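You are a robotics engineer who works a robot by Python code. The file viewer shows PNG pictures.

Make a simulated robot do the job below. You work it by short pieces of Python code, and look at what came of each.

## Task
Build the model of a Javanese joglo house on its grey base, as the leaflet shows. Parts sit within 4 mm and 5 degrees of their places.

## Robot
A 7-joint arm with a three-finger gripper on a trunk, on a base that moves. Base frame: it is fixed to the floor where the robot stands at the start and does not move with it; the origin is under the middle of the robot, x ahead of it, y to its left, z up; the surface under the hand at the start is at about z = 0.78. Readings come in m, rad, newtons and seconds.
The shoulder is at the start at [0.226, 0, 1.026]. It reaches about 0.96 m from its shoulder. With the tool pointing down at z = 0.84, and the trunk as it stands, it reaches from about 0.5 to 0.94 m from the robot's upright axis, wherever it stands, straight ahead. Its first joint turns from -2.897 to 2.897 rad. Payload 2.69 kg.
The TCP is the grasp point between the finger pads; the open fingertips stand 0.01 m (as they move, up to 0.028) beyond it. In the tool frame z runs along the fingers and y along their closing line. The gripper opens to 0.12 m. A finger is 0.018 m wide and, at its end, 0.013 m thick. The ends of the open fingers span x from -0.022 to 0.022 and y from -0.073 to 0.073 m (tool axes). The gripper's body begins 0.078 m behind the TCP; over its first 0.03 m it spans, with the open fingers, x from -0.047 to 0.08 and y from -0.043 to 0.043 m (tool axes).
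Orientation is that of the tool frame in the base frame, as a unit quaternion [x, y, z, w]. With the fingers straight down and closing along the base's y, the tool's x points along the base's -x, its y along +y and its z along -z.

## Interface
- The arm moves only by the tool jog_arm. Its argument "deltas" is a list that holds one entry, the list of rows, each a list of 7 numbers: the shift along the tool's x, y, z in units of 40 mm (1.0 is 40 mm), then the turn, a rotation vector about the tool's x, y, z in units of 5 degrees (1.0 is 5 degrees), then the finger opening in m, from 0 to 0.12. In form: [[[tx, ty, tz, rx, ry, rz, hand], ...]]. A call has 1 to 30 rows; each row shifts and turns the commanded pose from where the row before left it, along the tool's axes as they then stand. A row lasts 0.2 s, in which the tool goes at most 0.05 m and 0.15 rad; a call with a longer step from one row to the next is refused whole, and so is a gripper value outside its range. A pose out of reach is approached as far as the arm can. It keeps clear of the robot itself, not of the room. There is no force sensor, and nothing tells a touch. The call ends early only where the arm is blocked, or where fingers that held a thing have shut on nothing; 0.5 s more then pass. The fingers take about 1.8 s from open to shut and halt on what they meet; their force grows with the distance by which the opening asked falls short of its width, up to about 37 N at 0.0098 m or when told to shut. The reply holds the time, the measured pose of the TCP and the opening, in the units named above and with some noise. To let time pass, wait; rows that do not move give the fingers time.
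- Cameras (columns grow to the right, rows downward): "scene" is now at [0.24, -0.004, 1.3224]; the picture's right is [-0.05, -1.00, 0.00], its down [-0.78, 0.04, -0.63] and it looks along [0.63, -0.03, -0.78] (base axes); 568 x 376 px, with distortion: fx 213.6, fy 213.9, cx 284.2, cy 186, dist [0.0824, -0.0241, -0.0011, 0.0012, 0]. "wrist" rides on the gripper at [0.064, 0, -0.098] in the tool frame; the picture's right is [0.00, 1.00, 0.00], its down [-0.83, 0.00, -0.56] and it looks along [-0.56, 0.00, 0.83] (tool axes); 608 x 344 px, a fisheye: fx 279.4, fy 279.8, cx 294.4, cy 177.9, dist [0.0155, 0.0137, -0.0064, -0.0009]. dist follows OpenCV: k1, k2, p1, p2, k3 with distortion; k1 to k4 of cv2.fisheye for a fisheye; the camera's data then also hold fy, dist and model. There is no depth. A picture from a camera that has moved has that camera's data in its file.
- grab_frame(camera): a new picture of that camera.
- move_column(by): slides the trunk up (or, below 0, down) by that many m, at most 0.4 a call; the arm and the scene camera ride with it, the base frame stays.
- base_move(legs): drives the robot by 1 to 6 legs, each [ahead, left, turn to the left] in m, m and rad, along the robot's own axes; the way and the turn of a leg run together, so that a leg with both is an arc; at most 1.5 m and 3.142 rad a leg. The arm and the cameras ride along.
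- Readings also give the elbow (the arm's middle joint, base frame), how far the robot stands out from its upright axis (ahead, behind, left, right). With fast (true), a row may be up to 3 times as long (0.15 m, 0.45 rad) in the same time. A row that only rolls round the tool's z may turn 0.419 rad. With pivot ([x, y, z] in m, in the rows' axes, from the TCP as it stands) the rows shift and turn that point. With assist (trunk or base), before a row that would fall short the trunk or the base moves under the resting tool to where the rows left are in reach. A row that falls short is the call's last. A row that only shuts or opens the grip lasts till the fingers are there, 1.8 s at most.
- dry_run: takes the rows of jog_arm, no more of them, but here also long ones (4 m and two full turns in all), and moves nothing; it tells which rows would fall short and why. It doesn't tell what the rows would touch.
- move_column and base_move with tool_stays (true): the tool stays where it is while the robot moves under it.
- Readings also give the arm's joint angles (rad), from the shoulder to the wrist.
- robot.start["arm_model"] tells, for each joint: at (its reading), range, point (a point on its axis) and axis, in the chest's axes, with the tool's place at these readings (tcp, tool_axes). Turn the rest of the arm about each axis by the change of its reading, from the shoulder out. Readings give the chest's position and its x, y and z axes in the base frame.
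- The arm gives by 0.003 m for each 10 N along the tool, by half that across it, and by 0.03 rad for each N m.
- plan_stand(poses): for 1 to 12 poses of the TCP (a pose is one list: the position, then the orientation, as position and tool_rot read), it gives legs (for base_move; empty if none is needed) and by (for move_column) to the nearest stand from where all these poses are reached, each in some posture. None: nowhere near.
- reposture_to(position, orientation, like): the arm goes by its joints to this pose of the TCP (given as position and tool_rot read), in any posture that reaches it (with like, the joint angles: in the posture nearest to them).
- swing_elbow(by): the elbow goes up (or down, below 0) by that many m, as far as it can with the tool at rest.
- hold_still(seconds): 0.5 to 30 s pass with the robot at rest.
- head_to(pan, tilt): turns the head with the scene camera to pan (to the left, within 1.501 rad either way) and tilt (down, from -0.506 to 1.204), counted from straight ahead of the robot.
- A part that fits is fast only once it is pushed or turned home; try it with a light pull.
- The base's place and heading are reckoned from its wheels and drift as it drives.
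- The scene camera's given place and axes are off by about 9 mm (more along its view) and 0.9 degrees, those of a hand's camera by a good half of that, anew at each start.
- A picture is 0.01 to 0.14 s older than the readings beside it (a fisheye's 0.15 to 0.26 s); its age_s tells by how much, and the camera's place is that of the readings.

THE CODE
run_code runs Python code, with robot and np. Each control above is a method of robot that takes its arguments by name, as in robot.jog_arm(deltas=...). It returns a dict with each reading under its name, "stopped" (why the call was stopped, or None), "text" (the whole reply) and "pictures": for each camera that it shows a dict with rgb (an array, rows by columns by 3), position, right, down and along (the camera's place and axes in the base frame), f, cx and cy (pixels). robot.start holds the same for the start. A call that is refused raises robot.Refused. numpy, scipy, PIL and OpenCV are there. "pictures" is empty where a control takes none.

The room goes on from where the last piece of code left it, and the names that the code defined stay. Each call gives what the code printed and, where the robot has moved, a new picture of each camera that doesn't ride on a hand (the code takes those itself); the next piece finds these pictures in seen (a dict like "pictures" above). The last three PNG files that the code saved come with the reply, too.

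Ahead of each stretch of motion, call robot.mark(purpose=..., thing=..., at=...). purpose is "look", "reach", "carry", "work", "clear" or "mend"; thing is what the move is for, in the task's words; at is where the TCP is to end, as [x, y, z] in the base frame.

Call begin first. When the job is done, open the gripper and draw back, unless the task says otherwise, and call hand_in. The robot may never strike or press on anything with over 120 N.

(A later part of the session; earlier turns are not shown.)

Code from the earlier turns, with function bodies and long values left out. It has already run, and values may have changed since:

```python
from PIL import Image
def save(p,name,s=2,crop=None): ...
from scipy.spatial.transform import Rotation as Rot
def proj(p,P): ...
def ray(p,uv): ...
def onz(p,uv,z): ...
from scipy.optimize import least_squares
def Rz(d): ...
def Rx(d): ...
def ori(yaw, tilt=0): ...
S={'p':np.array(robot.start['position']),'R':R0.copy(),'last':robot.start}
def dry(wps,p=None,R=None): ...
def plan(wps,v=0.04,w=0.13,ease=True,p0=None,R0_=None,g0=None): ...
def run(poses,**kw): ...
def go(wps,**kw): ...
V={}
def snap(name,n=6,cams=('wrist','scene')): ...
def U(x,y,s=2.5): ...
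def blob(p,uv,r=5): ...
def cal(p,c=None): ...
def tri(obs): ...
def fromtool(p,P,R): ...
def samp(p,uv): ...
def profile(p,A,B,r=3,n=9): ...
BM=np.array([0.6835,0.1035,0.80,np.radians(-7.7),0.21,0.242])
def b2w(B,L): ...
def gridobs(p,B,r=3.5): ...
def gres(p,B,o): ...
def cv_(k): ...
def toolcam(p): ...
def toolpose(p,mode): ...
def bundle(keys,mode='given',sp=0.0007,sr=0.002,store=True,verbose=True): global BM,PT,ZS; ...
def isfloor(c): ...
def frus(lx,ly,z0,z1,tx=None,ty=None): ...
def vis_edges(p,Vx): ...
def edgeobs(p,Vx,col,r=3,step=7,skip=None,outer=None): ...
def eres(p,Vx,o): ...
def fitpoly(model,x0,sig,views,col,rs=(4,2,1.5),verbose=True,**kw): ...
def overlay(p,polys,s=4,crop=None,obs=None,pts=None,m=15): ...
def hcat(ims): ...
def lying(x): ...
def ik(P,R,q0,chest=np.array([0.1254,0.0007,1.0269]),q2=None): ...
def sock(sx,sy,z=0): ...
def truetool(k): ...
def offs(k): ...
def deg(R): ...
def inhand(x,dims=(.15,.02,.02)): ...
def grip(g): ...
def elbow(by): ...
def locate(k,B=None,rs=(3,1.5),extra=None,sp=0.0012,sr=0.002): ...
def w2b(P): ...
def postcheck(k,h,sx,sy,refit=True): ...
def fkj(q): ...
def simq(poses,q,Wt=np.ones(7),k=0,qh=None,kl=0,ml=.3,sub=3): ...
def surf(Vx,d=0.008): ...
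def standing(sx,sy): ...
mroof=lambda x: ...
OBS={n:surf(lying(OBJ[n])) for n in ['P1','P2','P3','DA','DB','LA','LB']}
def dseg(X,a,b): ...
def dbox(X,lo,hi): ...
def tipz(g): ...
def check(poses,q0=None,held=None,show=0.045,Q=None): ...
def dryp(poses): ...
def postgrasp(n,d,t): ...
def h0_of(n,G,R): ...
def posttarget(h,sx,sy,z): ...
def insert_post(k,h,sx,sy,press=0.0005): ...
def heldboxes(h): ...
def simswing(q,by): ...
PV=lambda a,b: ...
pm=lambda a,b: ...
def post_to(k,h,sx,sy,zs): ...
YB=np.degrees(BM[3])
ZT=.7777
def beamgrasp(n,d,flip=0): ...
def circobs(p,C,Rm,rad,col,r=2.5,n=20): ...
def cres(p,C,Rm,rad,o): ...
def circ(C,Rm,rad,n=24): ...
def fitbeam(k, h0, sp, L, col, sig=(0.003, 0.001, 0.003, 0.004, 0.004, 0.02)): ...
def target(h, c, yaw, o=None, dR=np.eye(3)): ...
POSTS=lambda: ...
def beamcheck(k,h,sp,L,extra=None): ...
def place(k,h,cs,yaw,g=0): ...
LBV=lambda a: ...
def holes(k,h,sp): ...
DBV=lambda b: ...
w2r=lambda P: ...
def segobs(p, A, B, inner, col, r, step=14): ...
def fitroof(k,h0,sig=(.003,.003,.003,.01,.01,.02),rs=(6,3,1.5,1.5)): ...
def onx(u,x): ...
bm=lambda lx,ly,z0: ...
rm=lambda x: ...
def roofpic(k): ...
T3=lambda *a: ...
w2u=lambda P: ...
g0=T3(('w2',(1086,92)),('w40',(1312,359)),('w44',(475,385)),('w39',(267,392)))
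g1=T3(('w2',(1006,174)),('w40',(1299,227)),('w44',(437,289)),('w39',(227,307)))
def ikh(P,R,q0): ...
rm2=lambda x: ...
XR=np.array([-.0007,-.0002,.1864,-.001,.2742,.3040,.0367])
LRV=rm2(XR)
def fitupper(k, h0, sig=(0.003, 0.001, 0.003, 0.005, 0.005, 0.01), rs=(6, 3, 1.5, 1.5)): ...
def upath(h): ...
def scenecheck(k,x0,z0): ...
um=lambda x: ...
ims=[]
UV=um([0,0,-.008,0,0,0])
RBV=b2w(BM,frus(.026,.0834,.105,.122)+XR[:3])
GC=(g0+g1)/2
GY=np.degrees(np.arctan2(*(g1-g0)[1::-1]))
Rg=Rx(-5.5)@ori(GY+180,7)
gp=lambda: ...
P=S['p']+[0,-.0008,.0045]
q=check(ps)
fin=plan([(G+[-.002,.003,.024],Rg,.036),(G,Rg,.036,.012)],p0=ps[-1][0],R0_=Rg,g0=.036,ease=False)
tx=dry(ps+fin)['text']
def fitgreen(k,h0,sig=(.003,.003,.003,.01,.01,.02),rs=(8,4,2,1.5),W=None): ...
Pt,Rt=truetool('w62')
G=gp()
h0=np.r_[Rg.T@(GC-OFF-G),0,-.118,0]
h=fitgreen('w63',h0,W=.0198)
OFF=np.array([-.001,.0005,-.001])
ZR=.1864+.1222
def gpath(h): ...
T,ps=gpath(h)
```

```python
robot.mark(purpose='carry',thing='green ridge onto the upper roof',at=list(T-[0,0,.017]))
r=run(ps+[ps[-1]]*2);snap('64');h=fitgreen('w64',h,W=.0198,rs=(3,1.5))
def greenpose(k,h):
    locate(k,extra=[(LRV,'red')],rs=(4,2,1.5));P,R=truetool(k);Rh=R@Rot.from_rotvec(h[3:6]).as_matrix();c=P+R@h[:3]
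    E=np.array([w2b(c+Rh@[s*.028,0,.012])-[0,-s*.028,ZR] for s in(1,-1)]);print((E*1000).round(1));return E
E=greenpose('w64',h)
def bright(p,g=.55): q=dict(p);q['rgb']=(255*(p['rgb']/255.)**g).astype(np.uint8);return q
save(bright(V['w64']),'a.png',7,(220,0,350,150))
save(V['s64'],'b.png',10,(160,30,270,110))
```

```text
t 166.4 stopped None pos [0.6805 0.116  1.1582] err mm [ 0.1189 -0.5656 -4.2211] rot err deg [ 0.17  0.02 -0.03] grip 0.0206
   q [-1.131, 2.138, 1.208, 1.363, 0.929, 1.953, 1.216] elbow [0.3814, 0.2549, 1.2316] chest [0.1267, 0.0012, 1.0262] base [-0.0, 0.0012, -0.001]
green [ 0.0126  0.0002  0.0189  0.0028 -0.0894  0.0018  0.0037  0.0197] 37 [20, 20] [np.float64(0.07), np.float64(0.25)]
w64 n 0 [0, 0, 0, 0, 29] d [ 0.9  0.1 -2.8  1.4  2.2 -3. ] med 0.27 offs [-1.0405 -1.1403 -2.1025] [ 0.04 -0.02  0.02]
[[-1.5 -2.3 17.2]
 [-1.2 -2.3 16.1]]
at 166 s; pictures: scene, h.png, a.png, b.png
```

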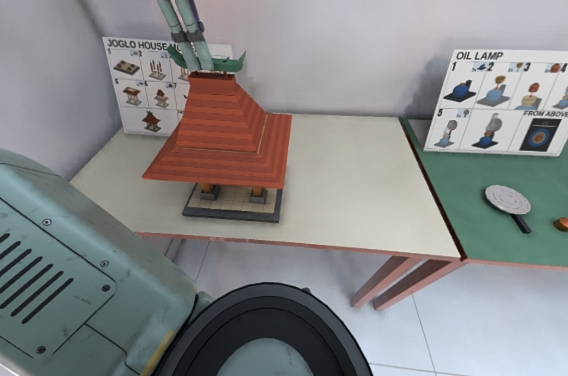

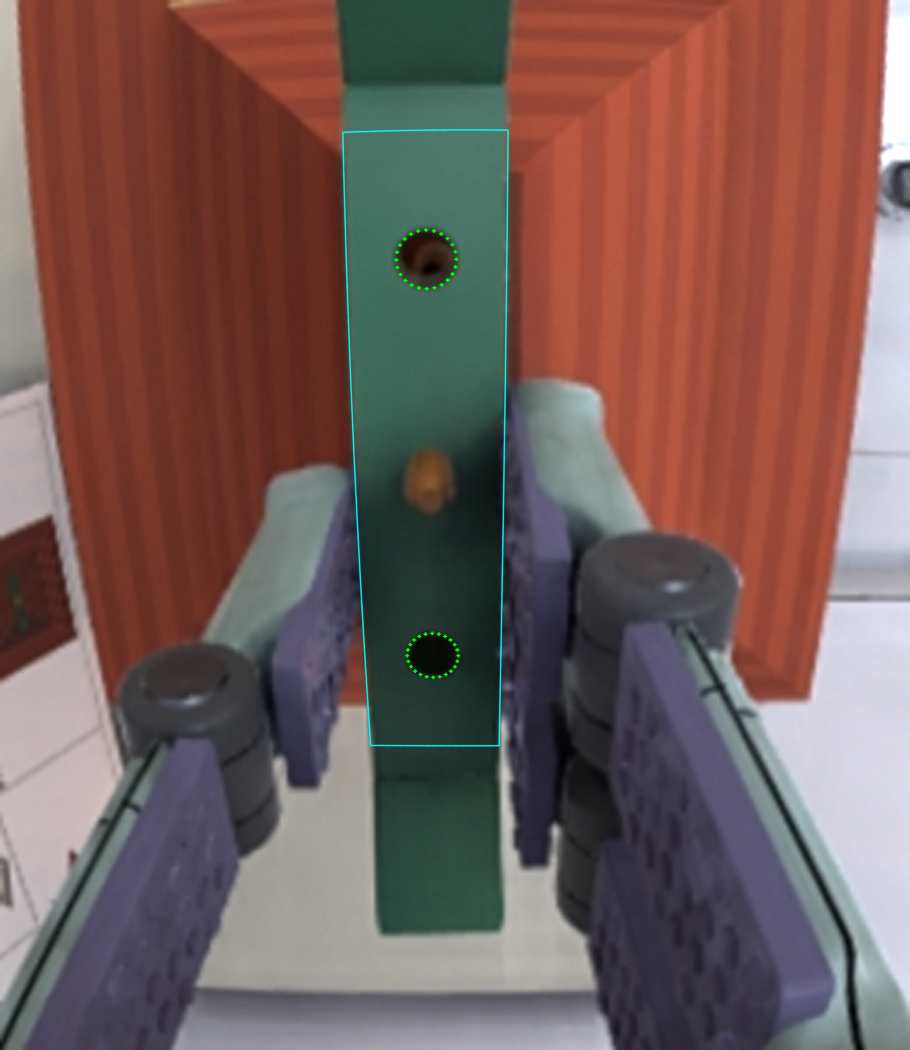

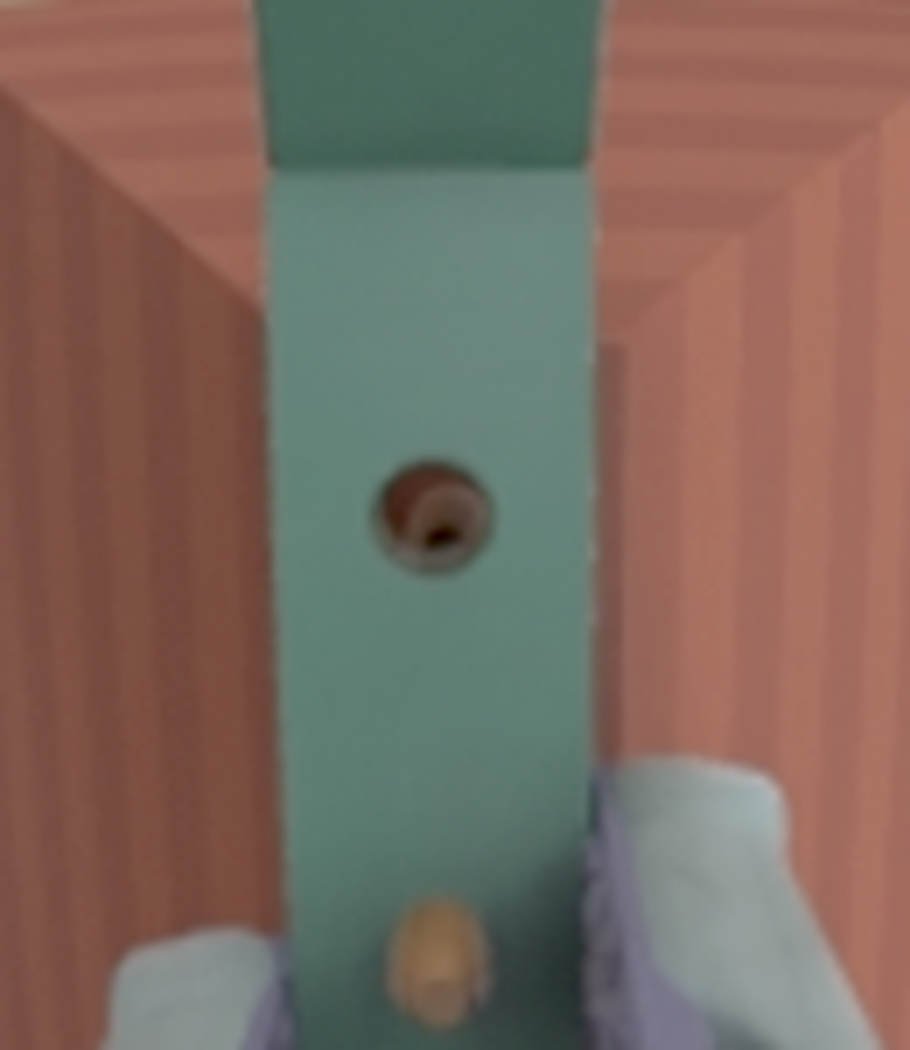

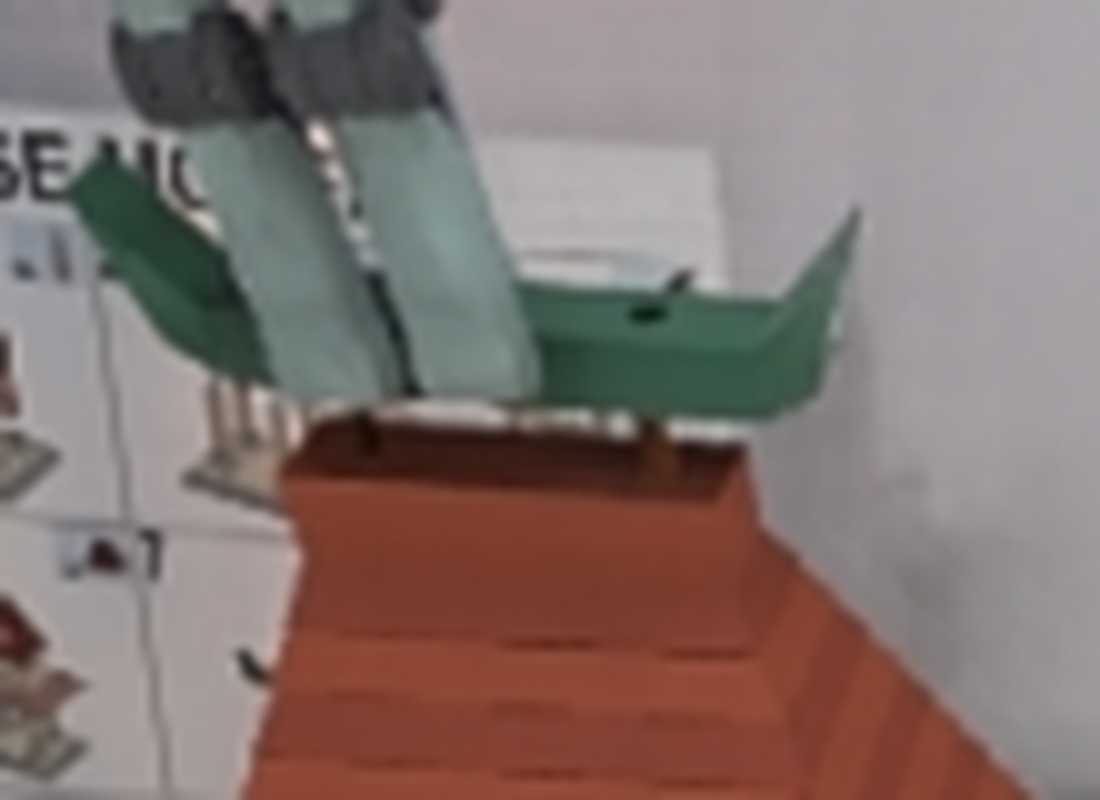

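```python
h=fitgreen('w64',np.r_[h[:3],0,-.116,0],sig=(.003,.003,.003,.002,.002,.02),W=.0198,rs=(2,1.5))
def ingreen(k,h,uv,z):
    q=toolcam(V[k]);Rh=Rot.from_rotvec(h[3:]).as_matrix();d=ray(q,np.array(uv))@Rh;o=(q['position']-h[:3])@Rh;return (o+d*(z-o[2])/d[2])*1000
Z=lambda x,y:(220+(x+.5)/7-.5,(y+.5)/7-.5)
for gap in [.013,.016]:
    print(gap,'pin',ingreen('w64',h,Z(443,546),.012+gap-.011),'edge',ingreen('w64',h,Z(626,344),.012+gap),ingreen('w64',h,Z(620,755),.012+gap))
p=cv_('s62');Z2=lambda x,y:np.array([160+(x+.5)/10-.5,30+(y+.5)/10-.5])
def onxb(p,uv,xb): o=w2b(p['position']);d=ray(p,uv)@Rz(YB);return (o+d*(xb-o[0])/d[0])*1000
print('hole',onxb(p,Z2(646,314),-.0015),'ridge',onxb(p,Z2(718,501),-.0145),onxb(p,Z2(282,476),-.0145),'green bottom',onxb(p,Z2(560,405),-.0115),onxb(p,Z2(760,418),-.0115))
```

```text
green [ 0.0123  0.0002  0.0198  0.0001 -0.1144  0.0007  0.0037  0.0199] 37 [20, 20] [np.float64(0.11), np.float64(0.28)]
0.013 pin [24.5904  0.1049 14.    ] edge [38.6171 13.1988 25.    ] [ 7.0115 13.1602 25.    ]
0.016 pin [24.2372 -0.013  17.    ] edge [38.5728 13.3535 28.    ] [ 6.3301 13.3141 28.    ]
hole [ -1.5    -31.2558 333.3469] ridge [-14.5    -42.2634 307.7491] [-14.5     40.117  306.9849] green bottom [-11.5    -15.2644 321.4627] [-11.5    -52.0257 321.3678]
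at 166 s; pictures: h.png
```

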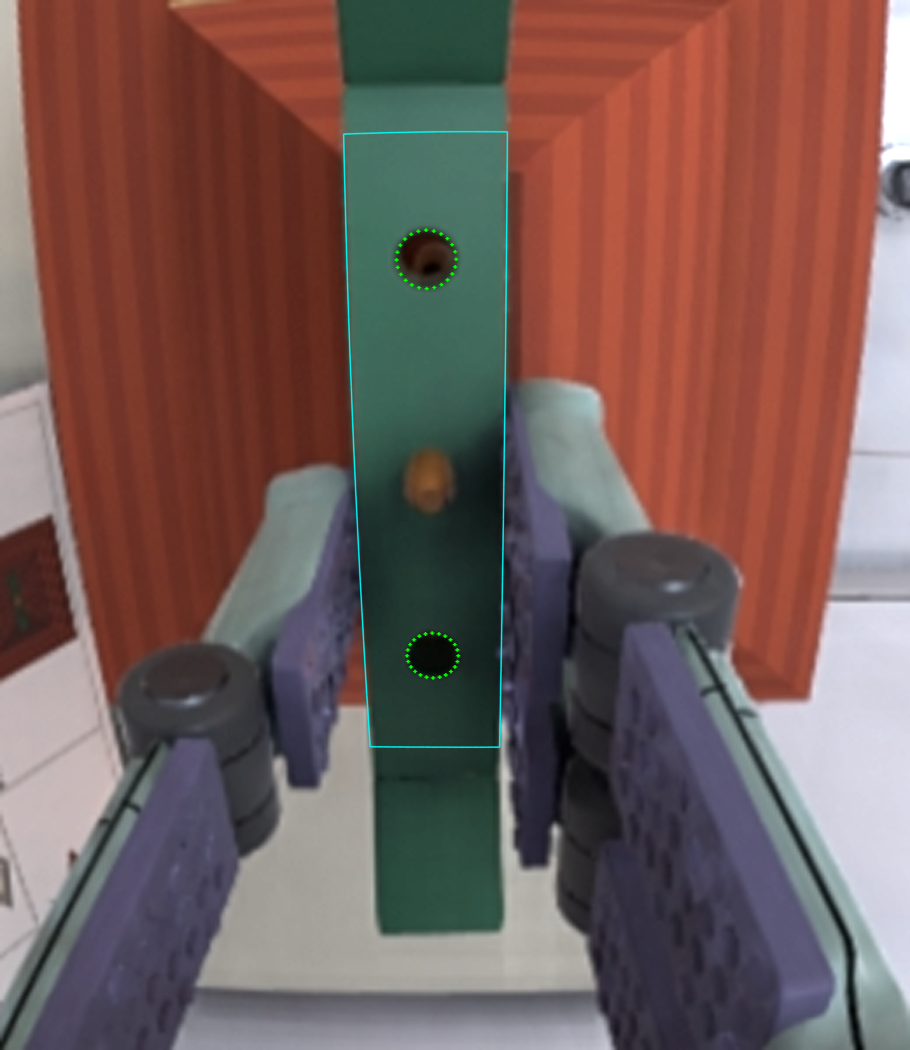

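```python
P=S['p']+Rz(YB)@[0,.0029,-.001]
r=run([(P,S['R'],0)]*3);snap('65');E=greenpose('w65',h)
save(bright(V['w65']),'a.png',7,(220,0,350,150))
q=toolcam(V['w65']);Rh=Rot.from_rotvec(h[3:]).as_matrix()
print('aim',(proj(q,h[:3]+np.array([[.028,0,.014],[.0417,.013,.025]])@Rh.T)-[220,0]+.5)*7)
```

```text
t 167.1 stopped None pos [0.6806 0.1207 1.1582] err mm [-0.1753  1.2614 -3.2211] rot err deg [ 0.25  0.09 -0.12] grip 0.0206
   q [-1.134, 2.135, 1.208, 1.356, 0.934, 1.957, 1.227] elbow [0.3827, 0.2575, 1.2292] chest [0.1267, 0.0011, 1.0262] base [-0.0, 0.0012, -0.001]
w65 n 0 [0, 0, 0, 0, 28] d [ 0.1  0.3 -2.4  0.9  1.  -2.4] med 0.26 offs [-0.7582 -0.2268 -1.4477] [0.09 0.13 0.02]
[[-1.4  2.  15.1]
 [-1.2  2.  15.4]]
aim [[441.5274 498.2687]
 [624.1934 303.4006]]
at 167 s; pictures: scene, a.png
```

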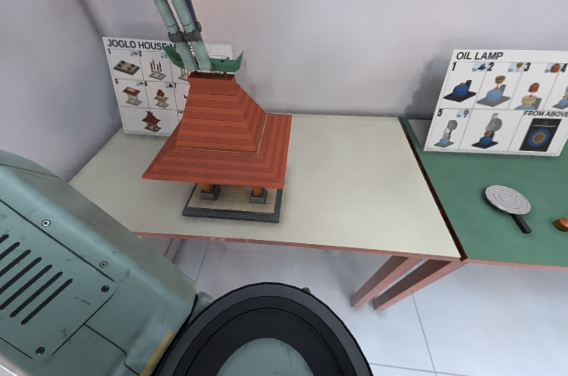

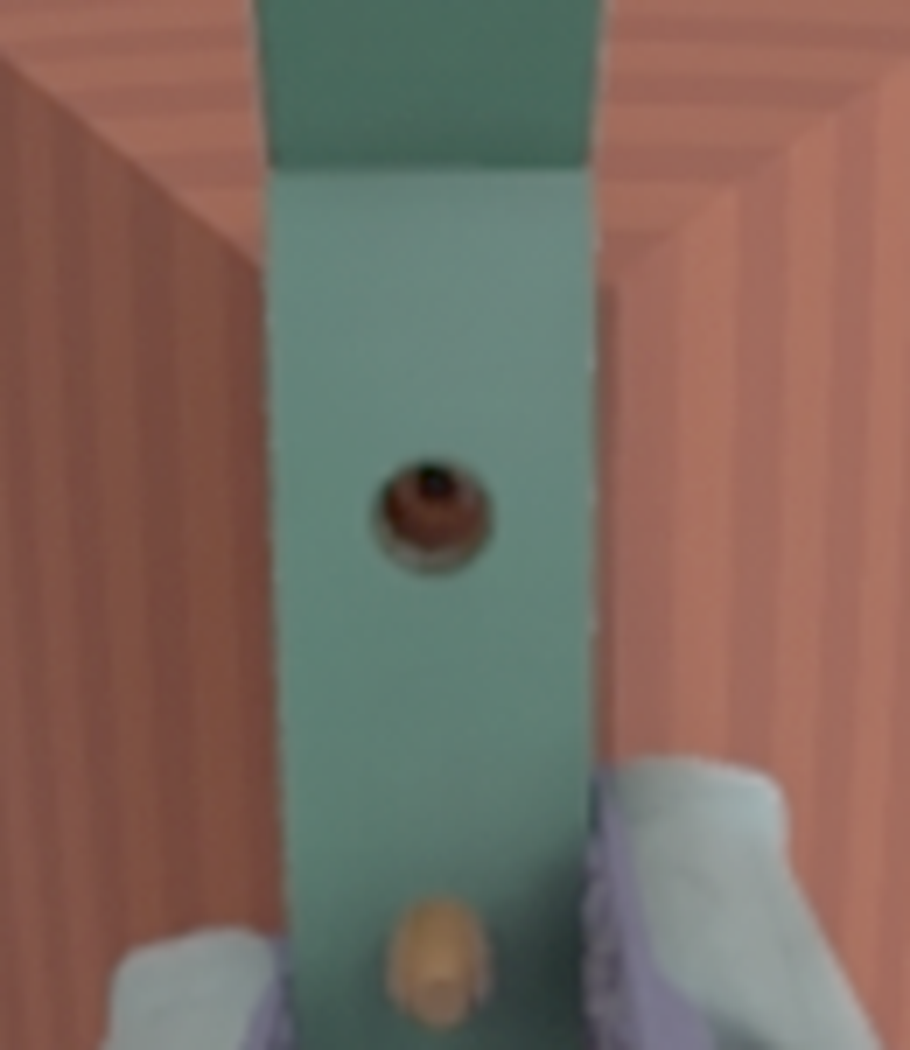

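```python
snap('66')
save(bright(V['w66']),'a.png',2.5)
save(bright(V['s66']),'b.png',2.5)
print(h)
```

```text
[ 0.0123  0.0002  0.0198  0.0001 -0.1144  0.0007]
at 167 s; pictures: a.png, b.png
```

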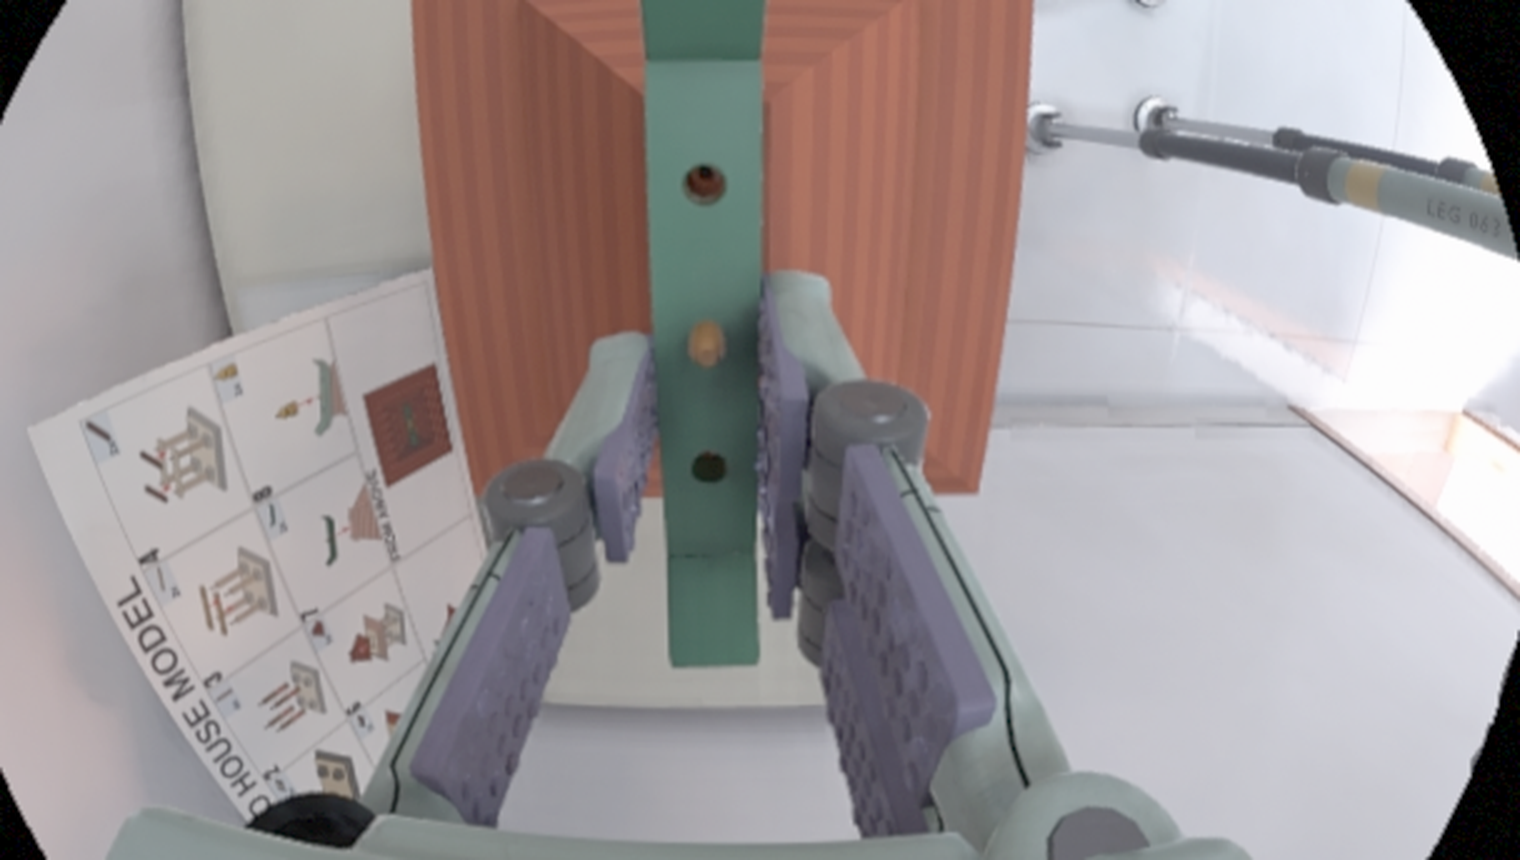

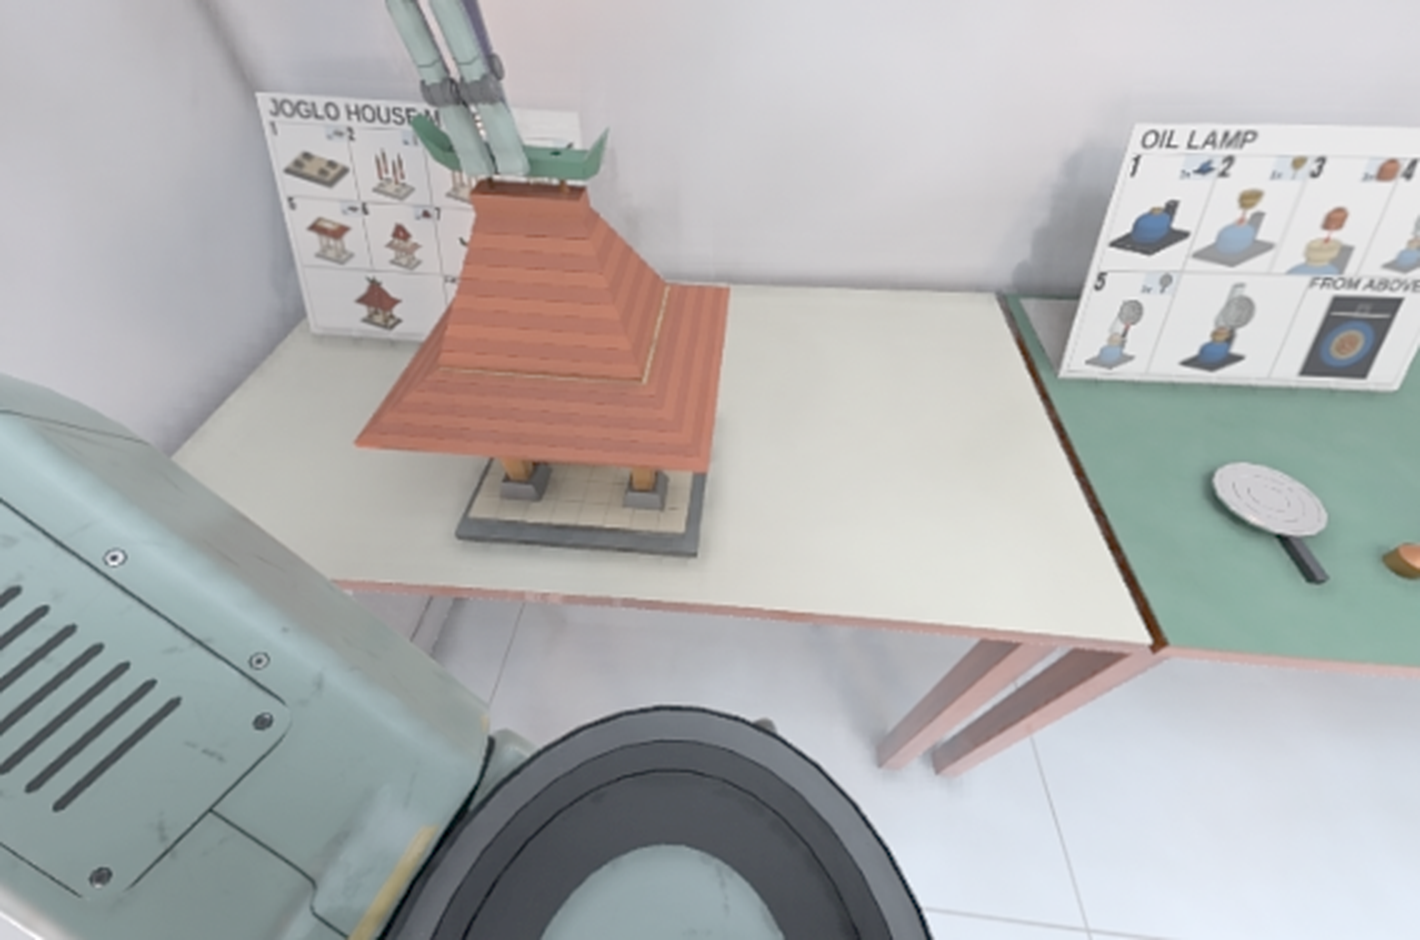

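```python
p0=S['p'].copy();R=S['R']
c=p0+Rz(YB)@np.array([.0004,-.0007,0])
robot.mark(purpose='carry',thing='green ridge',at=list(c-[0,0,.014]))
poses=[(c-[0,0,dz],R,0) for dz in(.001,.003,.0055,.008,.008)]
r=run(poses);snap('67')
save(bright(V['w67']),'a.png',7,(220,0,350,130))
save(bright(V['s67']),'b.png',9,(150,20,270,110))
```

```text
t 168.2 stopped None pos [0.6815 0.1194 1.152 ] err mm [ 0.4235  0.7092 -1.4211] rot err deg [ 0.25  0.09 -0.12] grip 0.0206
   q [-1.141, 2.126, 1.21, 1.379, 0.937, 1.944, 1.218] elbow [0.3804, 0.2568, 1.2265] chest [0.1267, 0.0012, 1.0262] base [-0.0, 0.0012, -0.001]
at 168 s; pictures: scene, a.png, b.png
```

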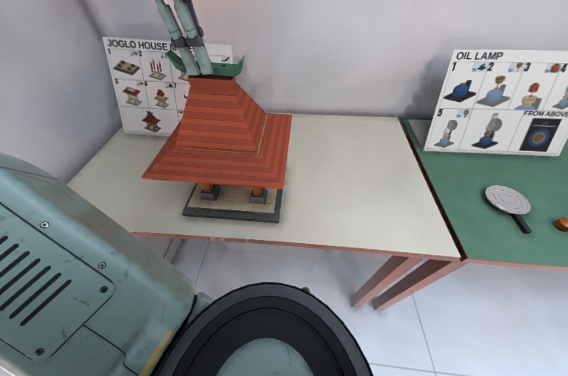

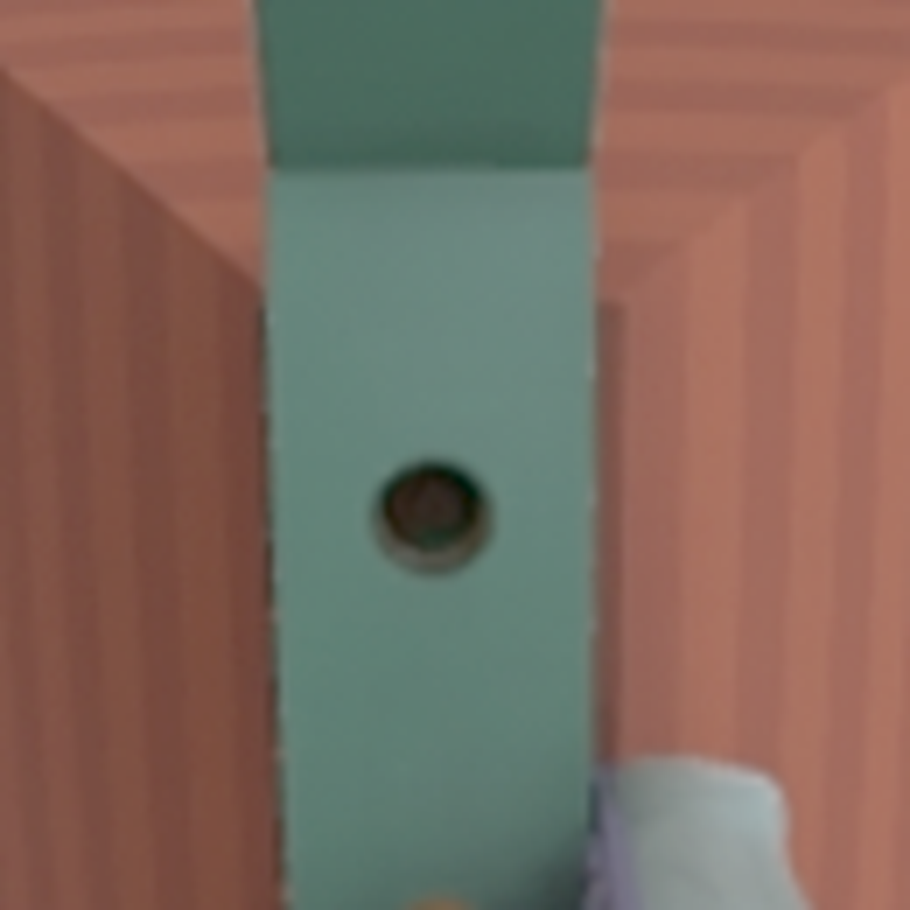

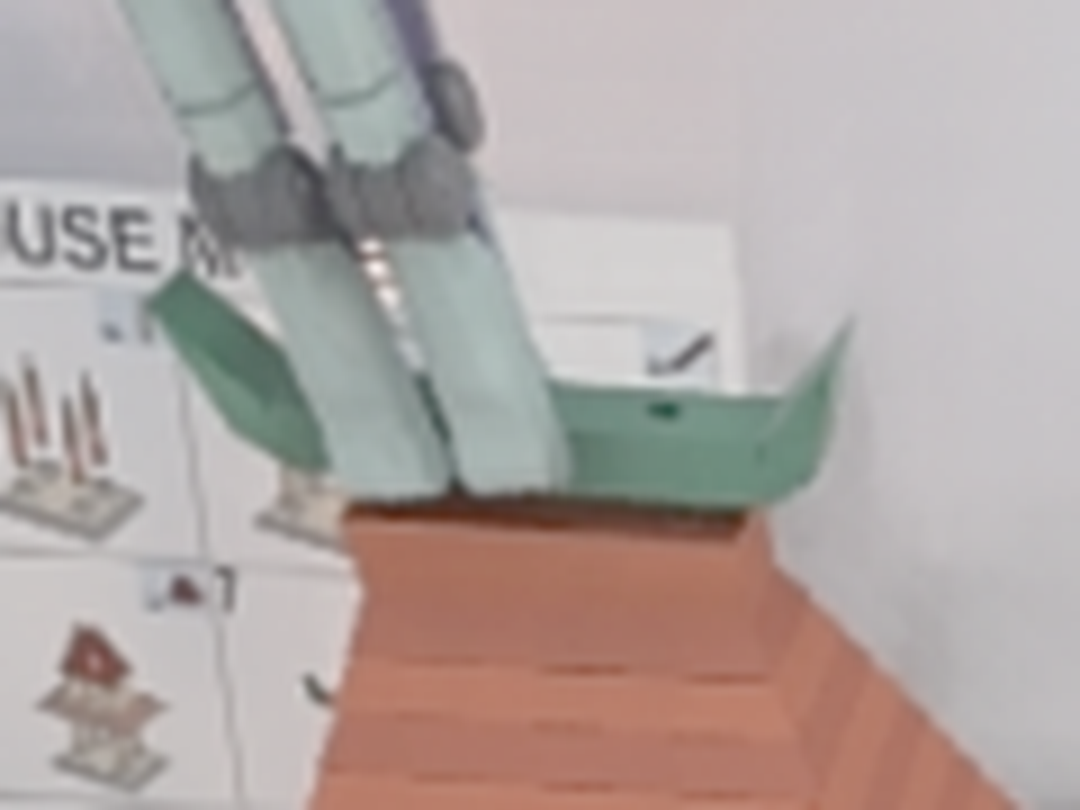

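```python
p0=S['p'].copy();R=S['R']
robot.mark(purpose='carry',thing='green ridge',at=list(p0-[0,0,.0075]))
poses=[(p0-[0,0,dz],R,0) for dz in(.0025,.005,.0065,.0075,.0075)]
r=run(poses);snap('68')
save(bright(V['w68']),'a.png',4,(180,0,390,280))
save(bright(V['s68']),'b.png',9,(150,20,270,110))
h68=fitgreen('w68',h,rs=(3,2,1.5))
```

```text
t 169.3 stopped None pos [0.6812 0.1211 1.1463] err mm [0.1235 2.4092 0.3789] rot err deg [ 0.09  0.1  -0.12] grip 0.0206
   q [-1.147, 2.114, 1.213, 1.395, 0.941, 1.934, 1.216] elbow [0.3822, 0.2612, 1.2258] chest [0.1266, 0.0012, 1.0262] base [-0.0, 0.0012, -0.001]
green [ 0.0124  0.0002  0.0197  0.0046 -0.1025  0.0016  0.0037  0.0199] 37 [20, 20] [np.float64(0.05), np.float64(0.17)]
at 169 s; pictures: scene, a.png, b.png, h.png
```

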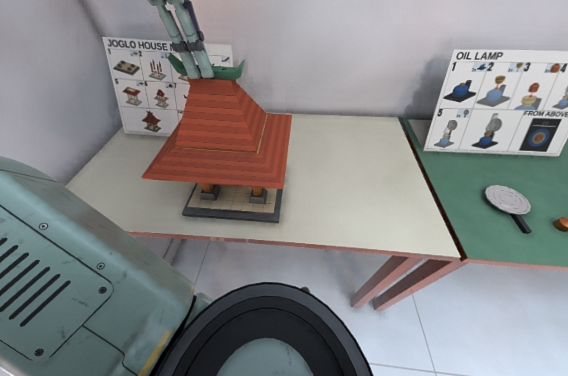

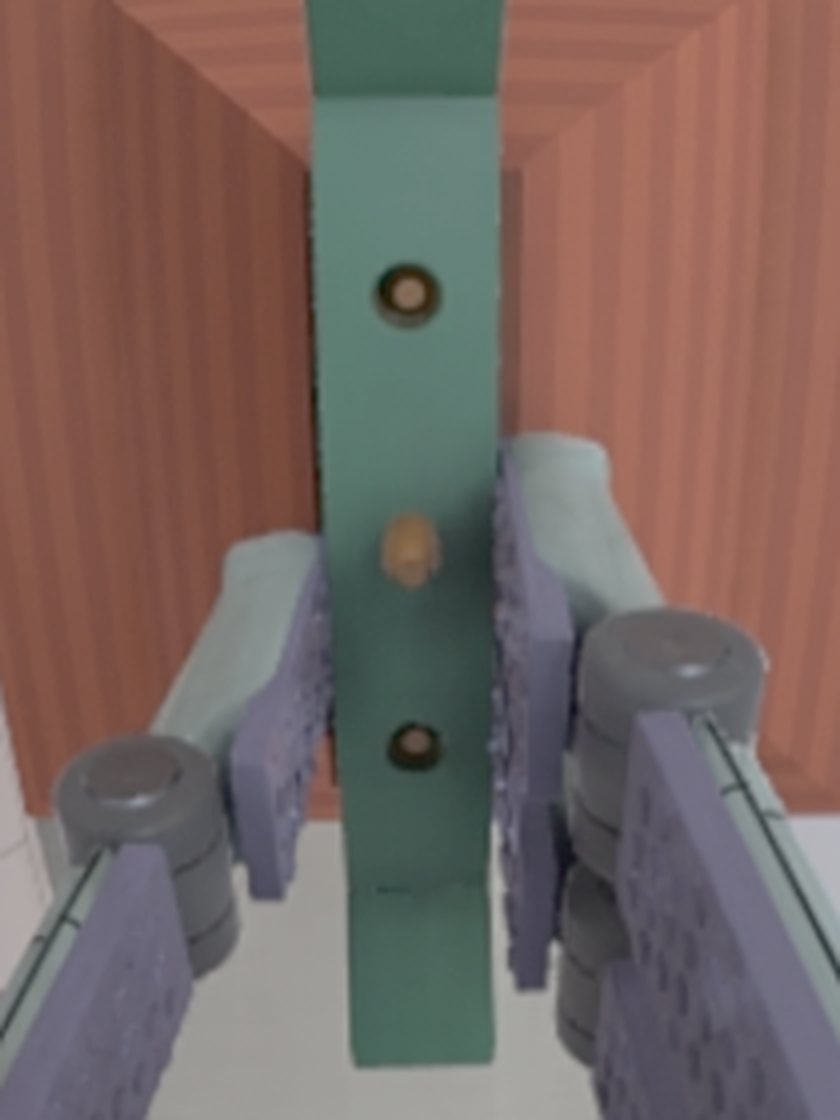

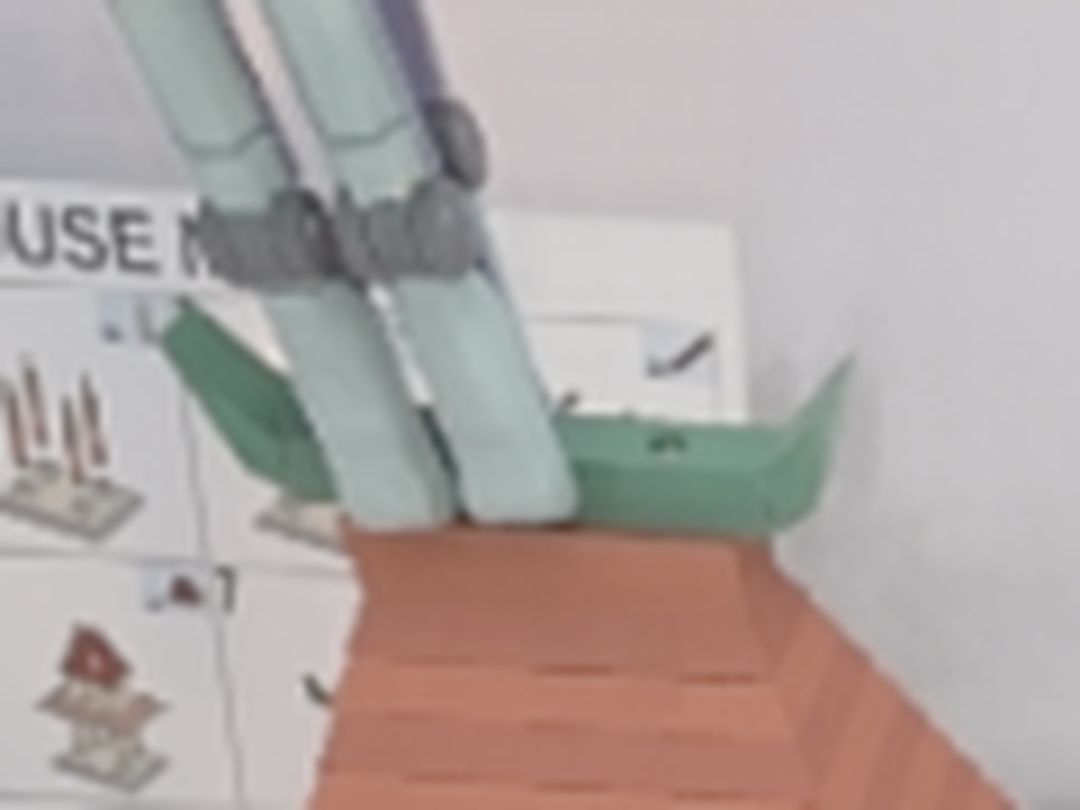

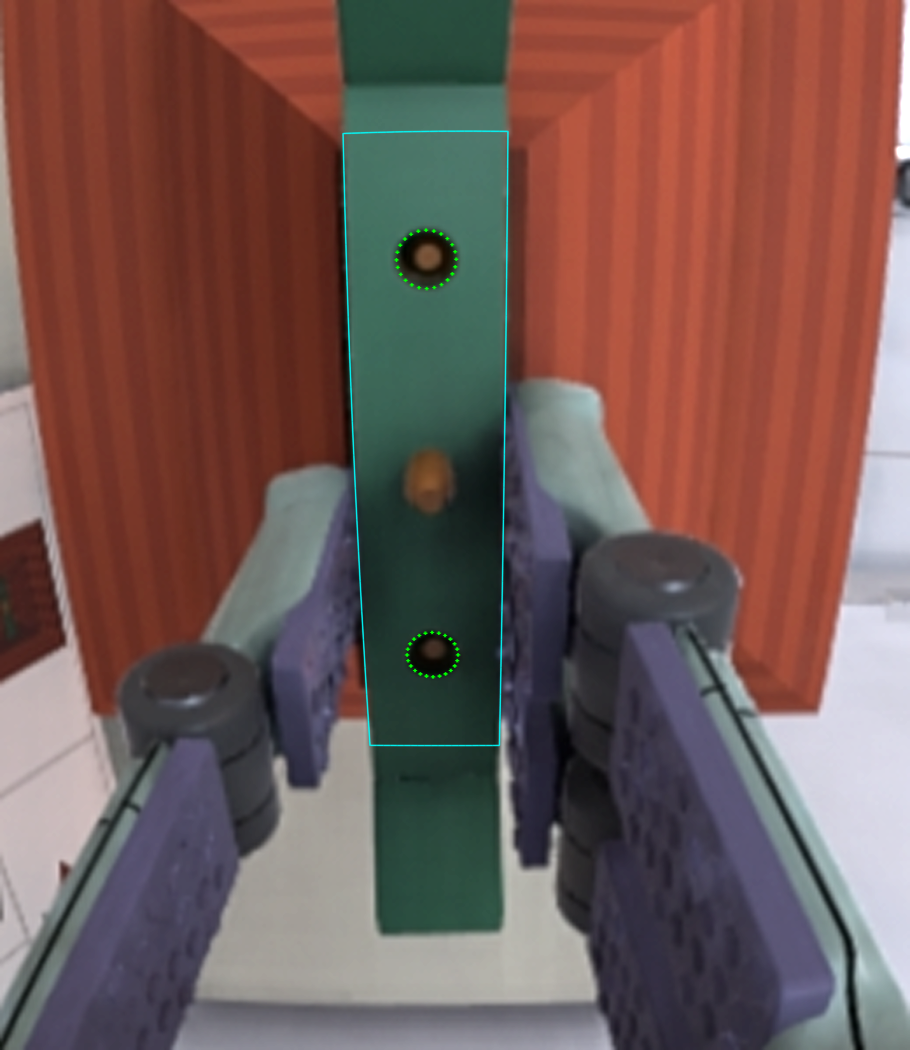

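```python
p=cv_('s62')
C=lambda x,y:np.array([150+(x+.5)/9-.5,20+(y+.5)/9-.5])
print('top front',onxb(p,C(670,467),-.0015-.01),'bottom front',onxb(p,C(670,532),-.0015-.01),'top back',onxb(p,C(670,420),-.0015+.01),'hole',onxb(p,C(667,442),-.0015))
print('prev: top front',onxb(p,C(670,436),-.0015-.01),'bottom front',onxb(p,C(670,503),-.0015-.01),'hole',onxb(p,C(664,410),-.0015))
E=greenpose('w68',h68)
# which pictures show the finial
F=np.array([.7826,.2964,.80])
for k in sorted(V.keys(),key=lambda k:int(k[1:])):
    try:
        q=cv_(k);uv=proj(q,F[None])[0];d=np.linalg.norm(q['position']-F);H_,W_=q['rgb'].shape[:2]
        if 0<uv[0]<W_ and 0<uv[1]<H_ and (F-q['position'])@q['along']>0 and d<.33: print(k,uv.round(0),round(d,3),((q['position']-F)/d).round(2))
    except Exception as e: print(k,e)
```

```text
top front [-11.5    -30.4689 319.9992] bottom front [-11.5    -27.5322 307.2693] top back [  8.5    -25.4096 320.392 ] hole [ -1.5    -27.3579 320.3818]
prev: top front [-11.5    -31.8167 325.8311] bottom front [-11.5    -28.8614 313.035 ] hole [ -1.5    -28.1392 326.3894]
w68 n 0 [0, 0, 0, 0, 27] d [ 0.7 -1.  -3.6  0.8  1.2 -2.3] med 0.14 offs [-1.0152 -0.1692  0.9232] [0.01 0.12 0.05]
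[[-1.2  1.1  2.6]
 [-1.   1.1  2.1]]
w3 [391.  47.] 0.263 [0.11 0.32 0.94]
w4 [534. 106.] 0.163 [0.2  0.73 0.65]
w5 [534. 106.] 0.163 [0.2  0.73 0.65]
at 169 s; pictures: none, as the robot has not moved
```

```python
ims=[]
for k in ['w3','w4','s0','s1']:
    q=cv_(k);uv=proj(q,F[None])[0].astype(int);m=50 if k=='w4' else (35 if k=='w3' else 16)
    im=Image.fromarray(bright(q)['rgb']).crop((uv[0]-m,uv[1]-m,uv[0]+m,uv[1]+m)).resize((450,450),Image.LANCZOS);ims.append(np.array(im))
save(hcat(ims),'a.png',1)
save(bright(V['w4']),'b.png',2.5)
im=Image.fromarray(bright(V['w68'])['rgb']).crop((60,100,200,250)).rotate(-105,Image.BICUBIC,expand=True);save(np.array(im),'c.png',6)
```

```text
at 169 s; pictures: a.png, b.png, c.png
```

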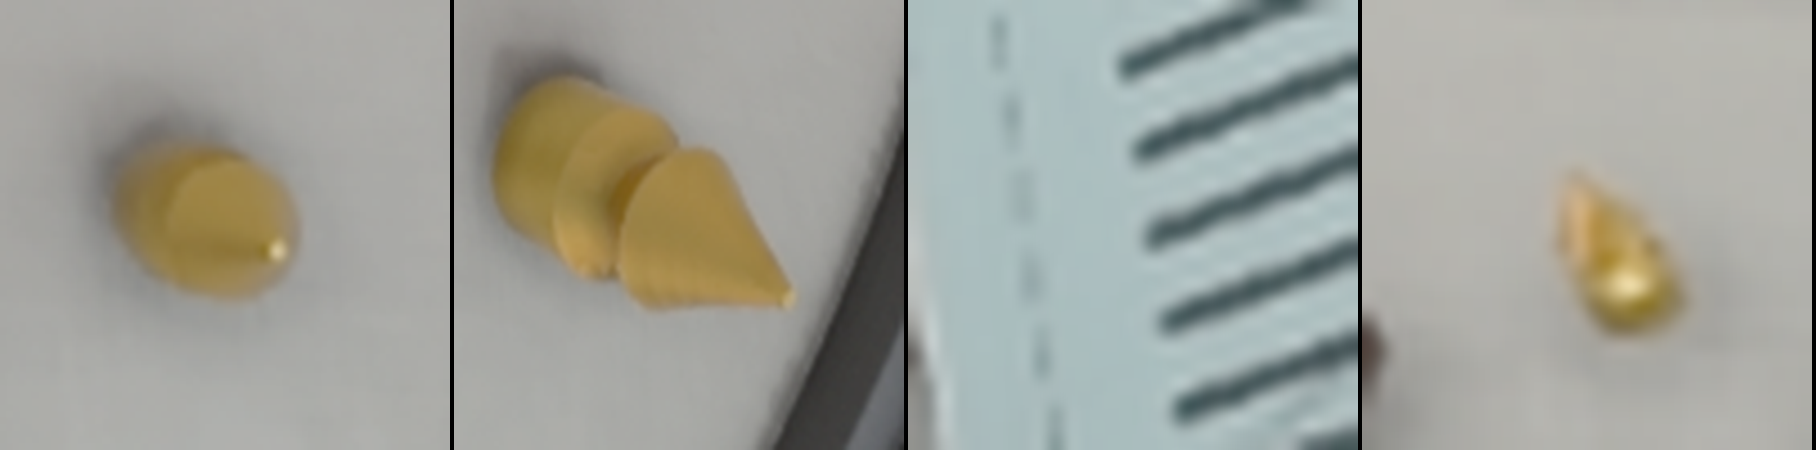

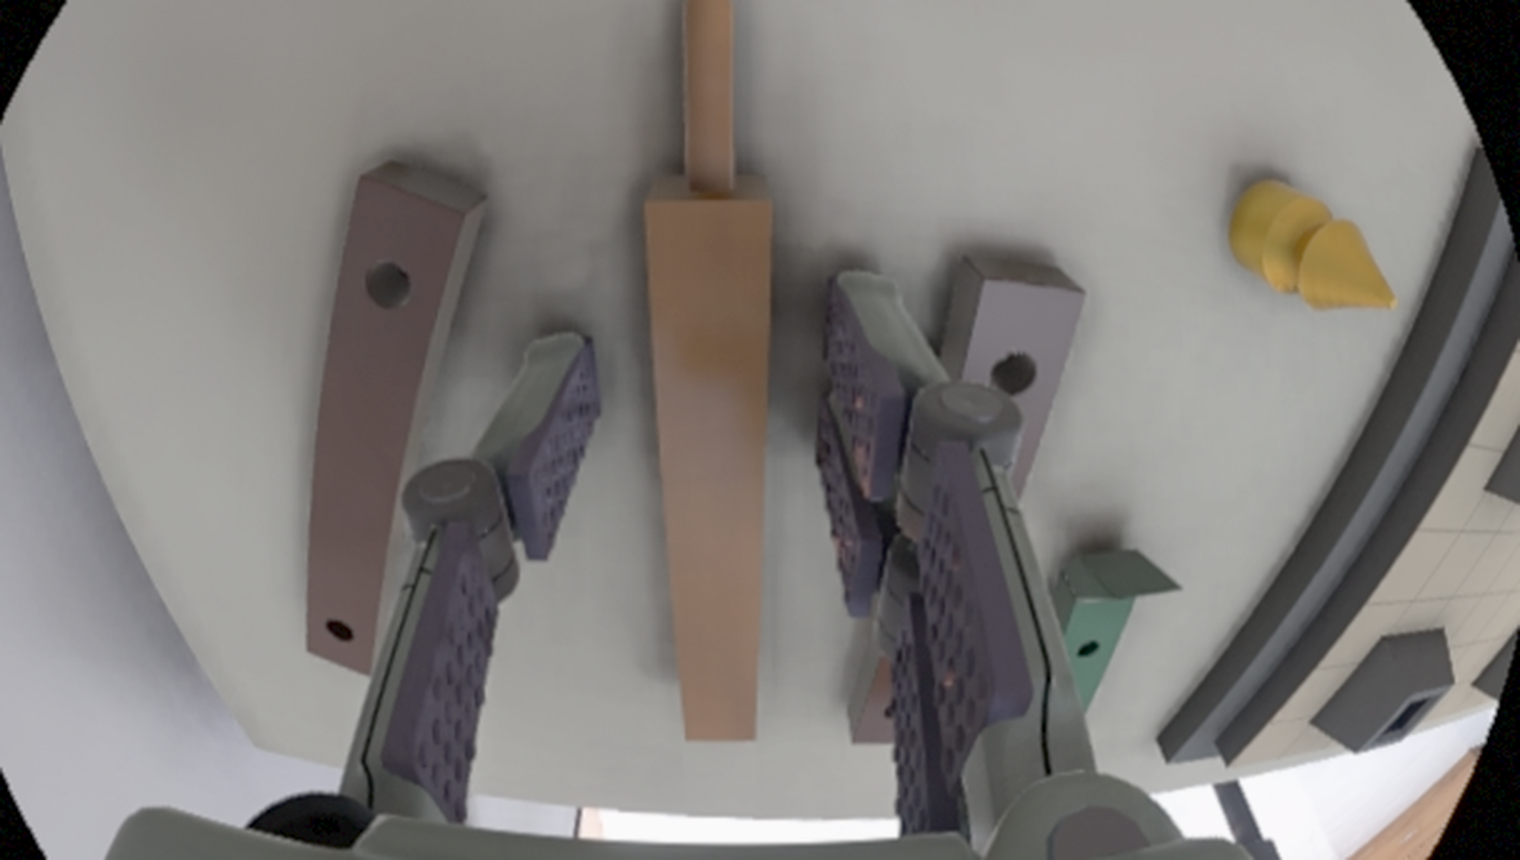

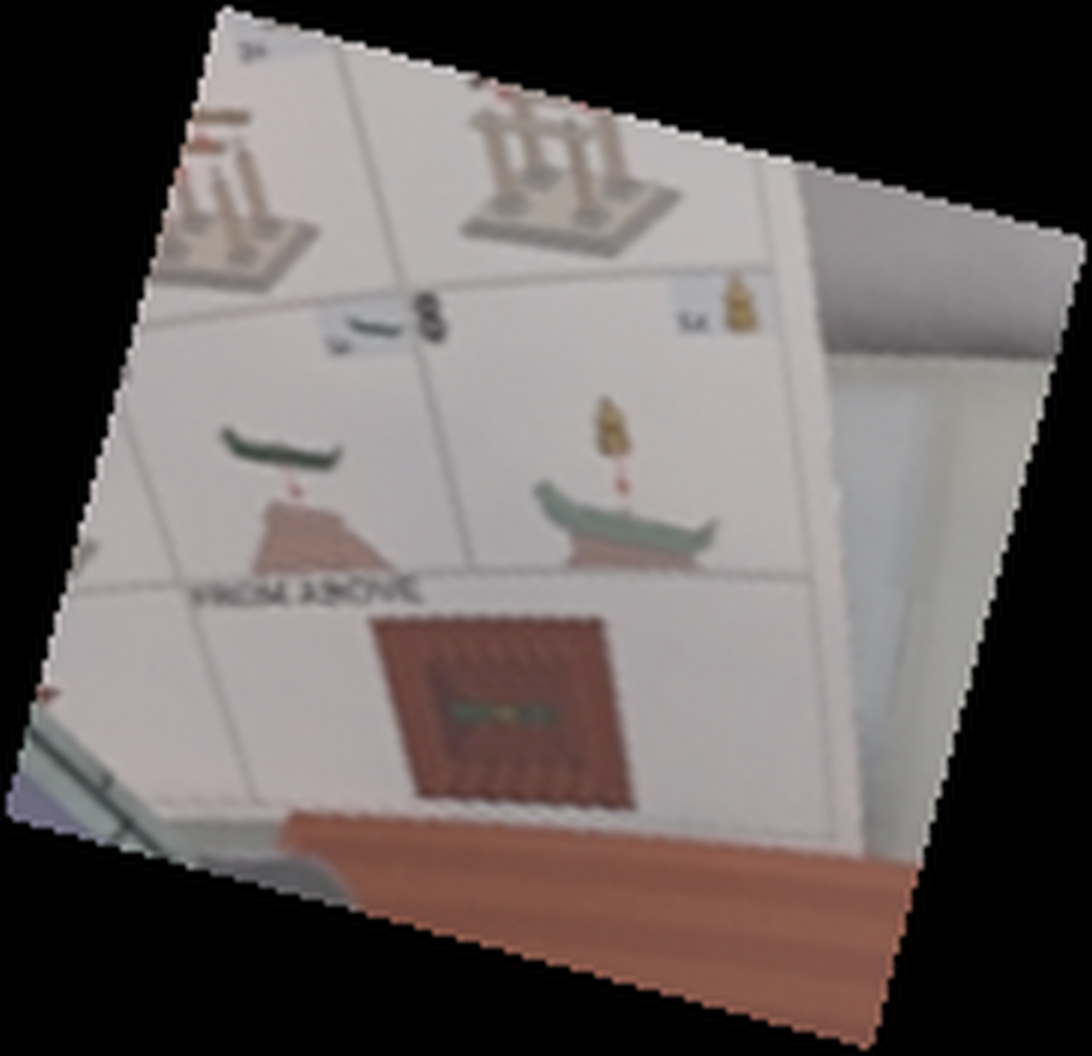

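```python
q=cv_('w4');uv0=proj(q,F[None])[0].astype(int)
C4=lambda x,y:uv0-50+(np.array([x-454,y])+.5)/4.5-.5
rings=[[(493,170),(500,130),(525,93),(565,76),(510,222)],[(553,210),(562,170),(590,123),(630,106),(565,257),(592,278)],[(619,262),(622,225),(650,178),(695,148),(630,295)]]
tip=C4(793,300)
def rr(x):
    c=x[:2];out=[]
    for pts,(r_,z) in zip(rings,[(x[2],0),(x[2],x[3]),(x[4],x[5])]):
        for a in pts: out.append(np.linalg.norm(onz(q,C4(*a),ZT+z)[:2]-c)-r_)
    out+=list(onz(q,tip,ZT+x[6])[:2]-c)
    return np.array(out)*1000
s=least_squares(rr,[.7826,.2964,.01,.013,.009,.02,.041],x_scale=.001);print(s.x,s.fun.round(2))
print('model frame',w2b(np.r_[s.x[:2],ZT]))
print('leaf',OBS['leaf'].min(0),OBS['leaf'].max(0)); Lb=np.array([w2b(a) for a in OBS['leaf']]);print(Lb.min(0),Lb.max(0))
Lb=np.array([w2b(a) for a in OBS['LR']]);print(Lb.min(0),Lb.max(0))
Lb=np.array([w2b(a) for a in OBS['UR']]);print(Lb.min(0),Lb.max(0))
```

```text
[0.7832 0.2989 0.0107 0.0127 0.0099 0.0243 0.0425] [-0.22  0.09  0.16  0.08 -0.3  -0.02 -0.16  0.25  0.07 -0.08  0.13  0.23  0.32 -0.46 -0.2   0.11 -0.02  0.01]
model frame [ 0.0768  0.2084 -0.028 ]
leaf [0.9083 0.1168 0.778 ] [1.1052 0.5599 1.048 ]
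[ 0.2216  0.064  -0.0277] [0.3642 0.4917 0.2423]
[-0.138  -0.1523  0.1497] [0.1366 0.1519 0.1864]
[-0.0751 -0.089   0.1864] [0.0737 0.0886 0.3194]
at 169 s; pictures: none, as the robot has not moved
```

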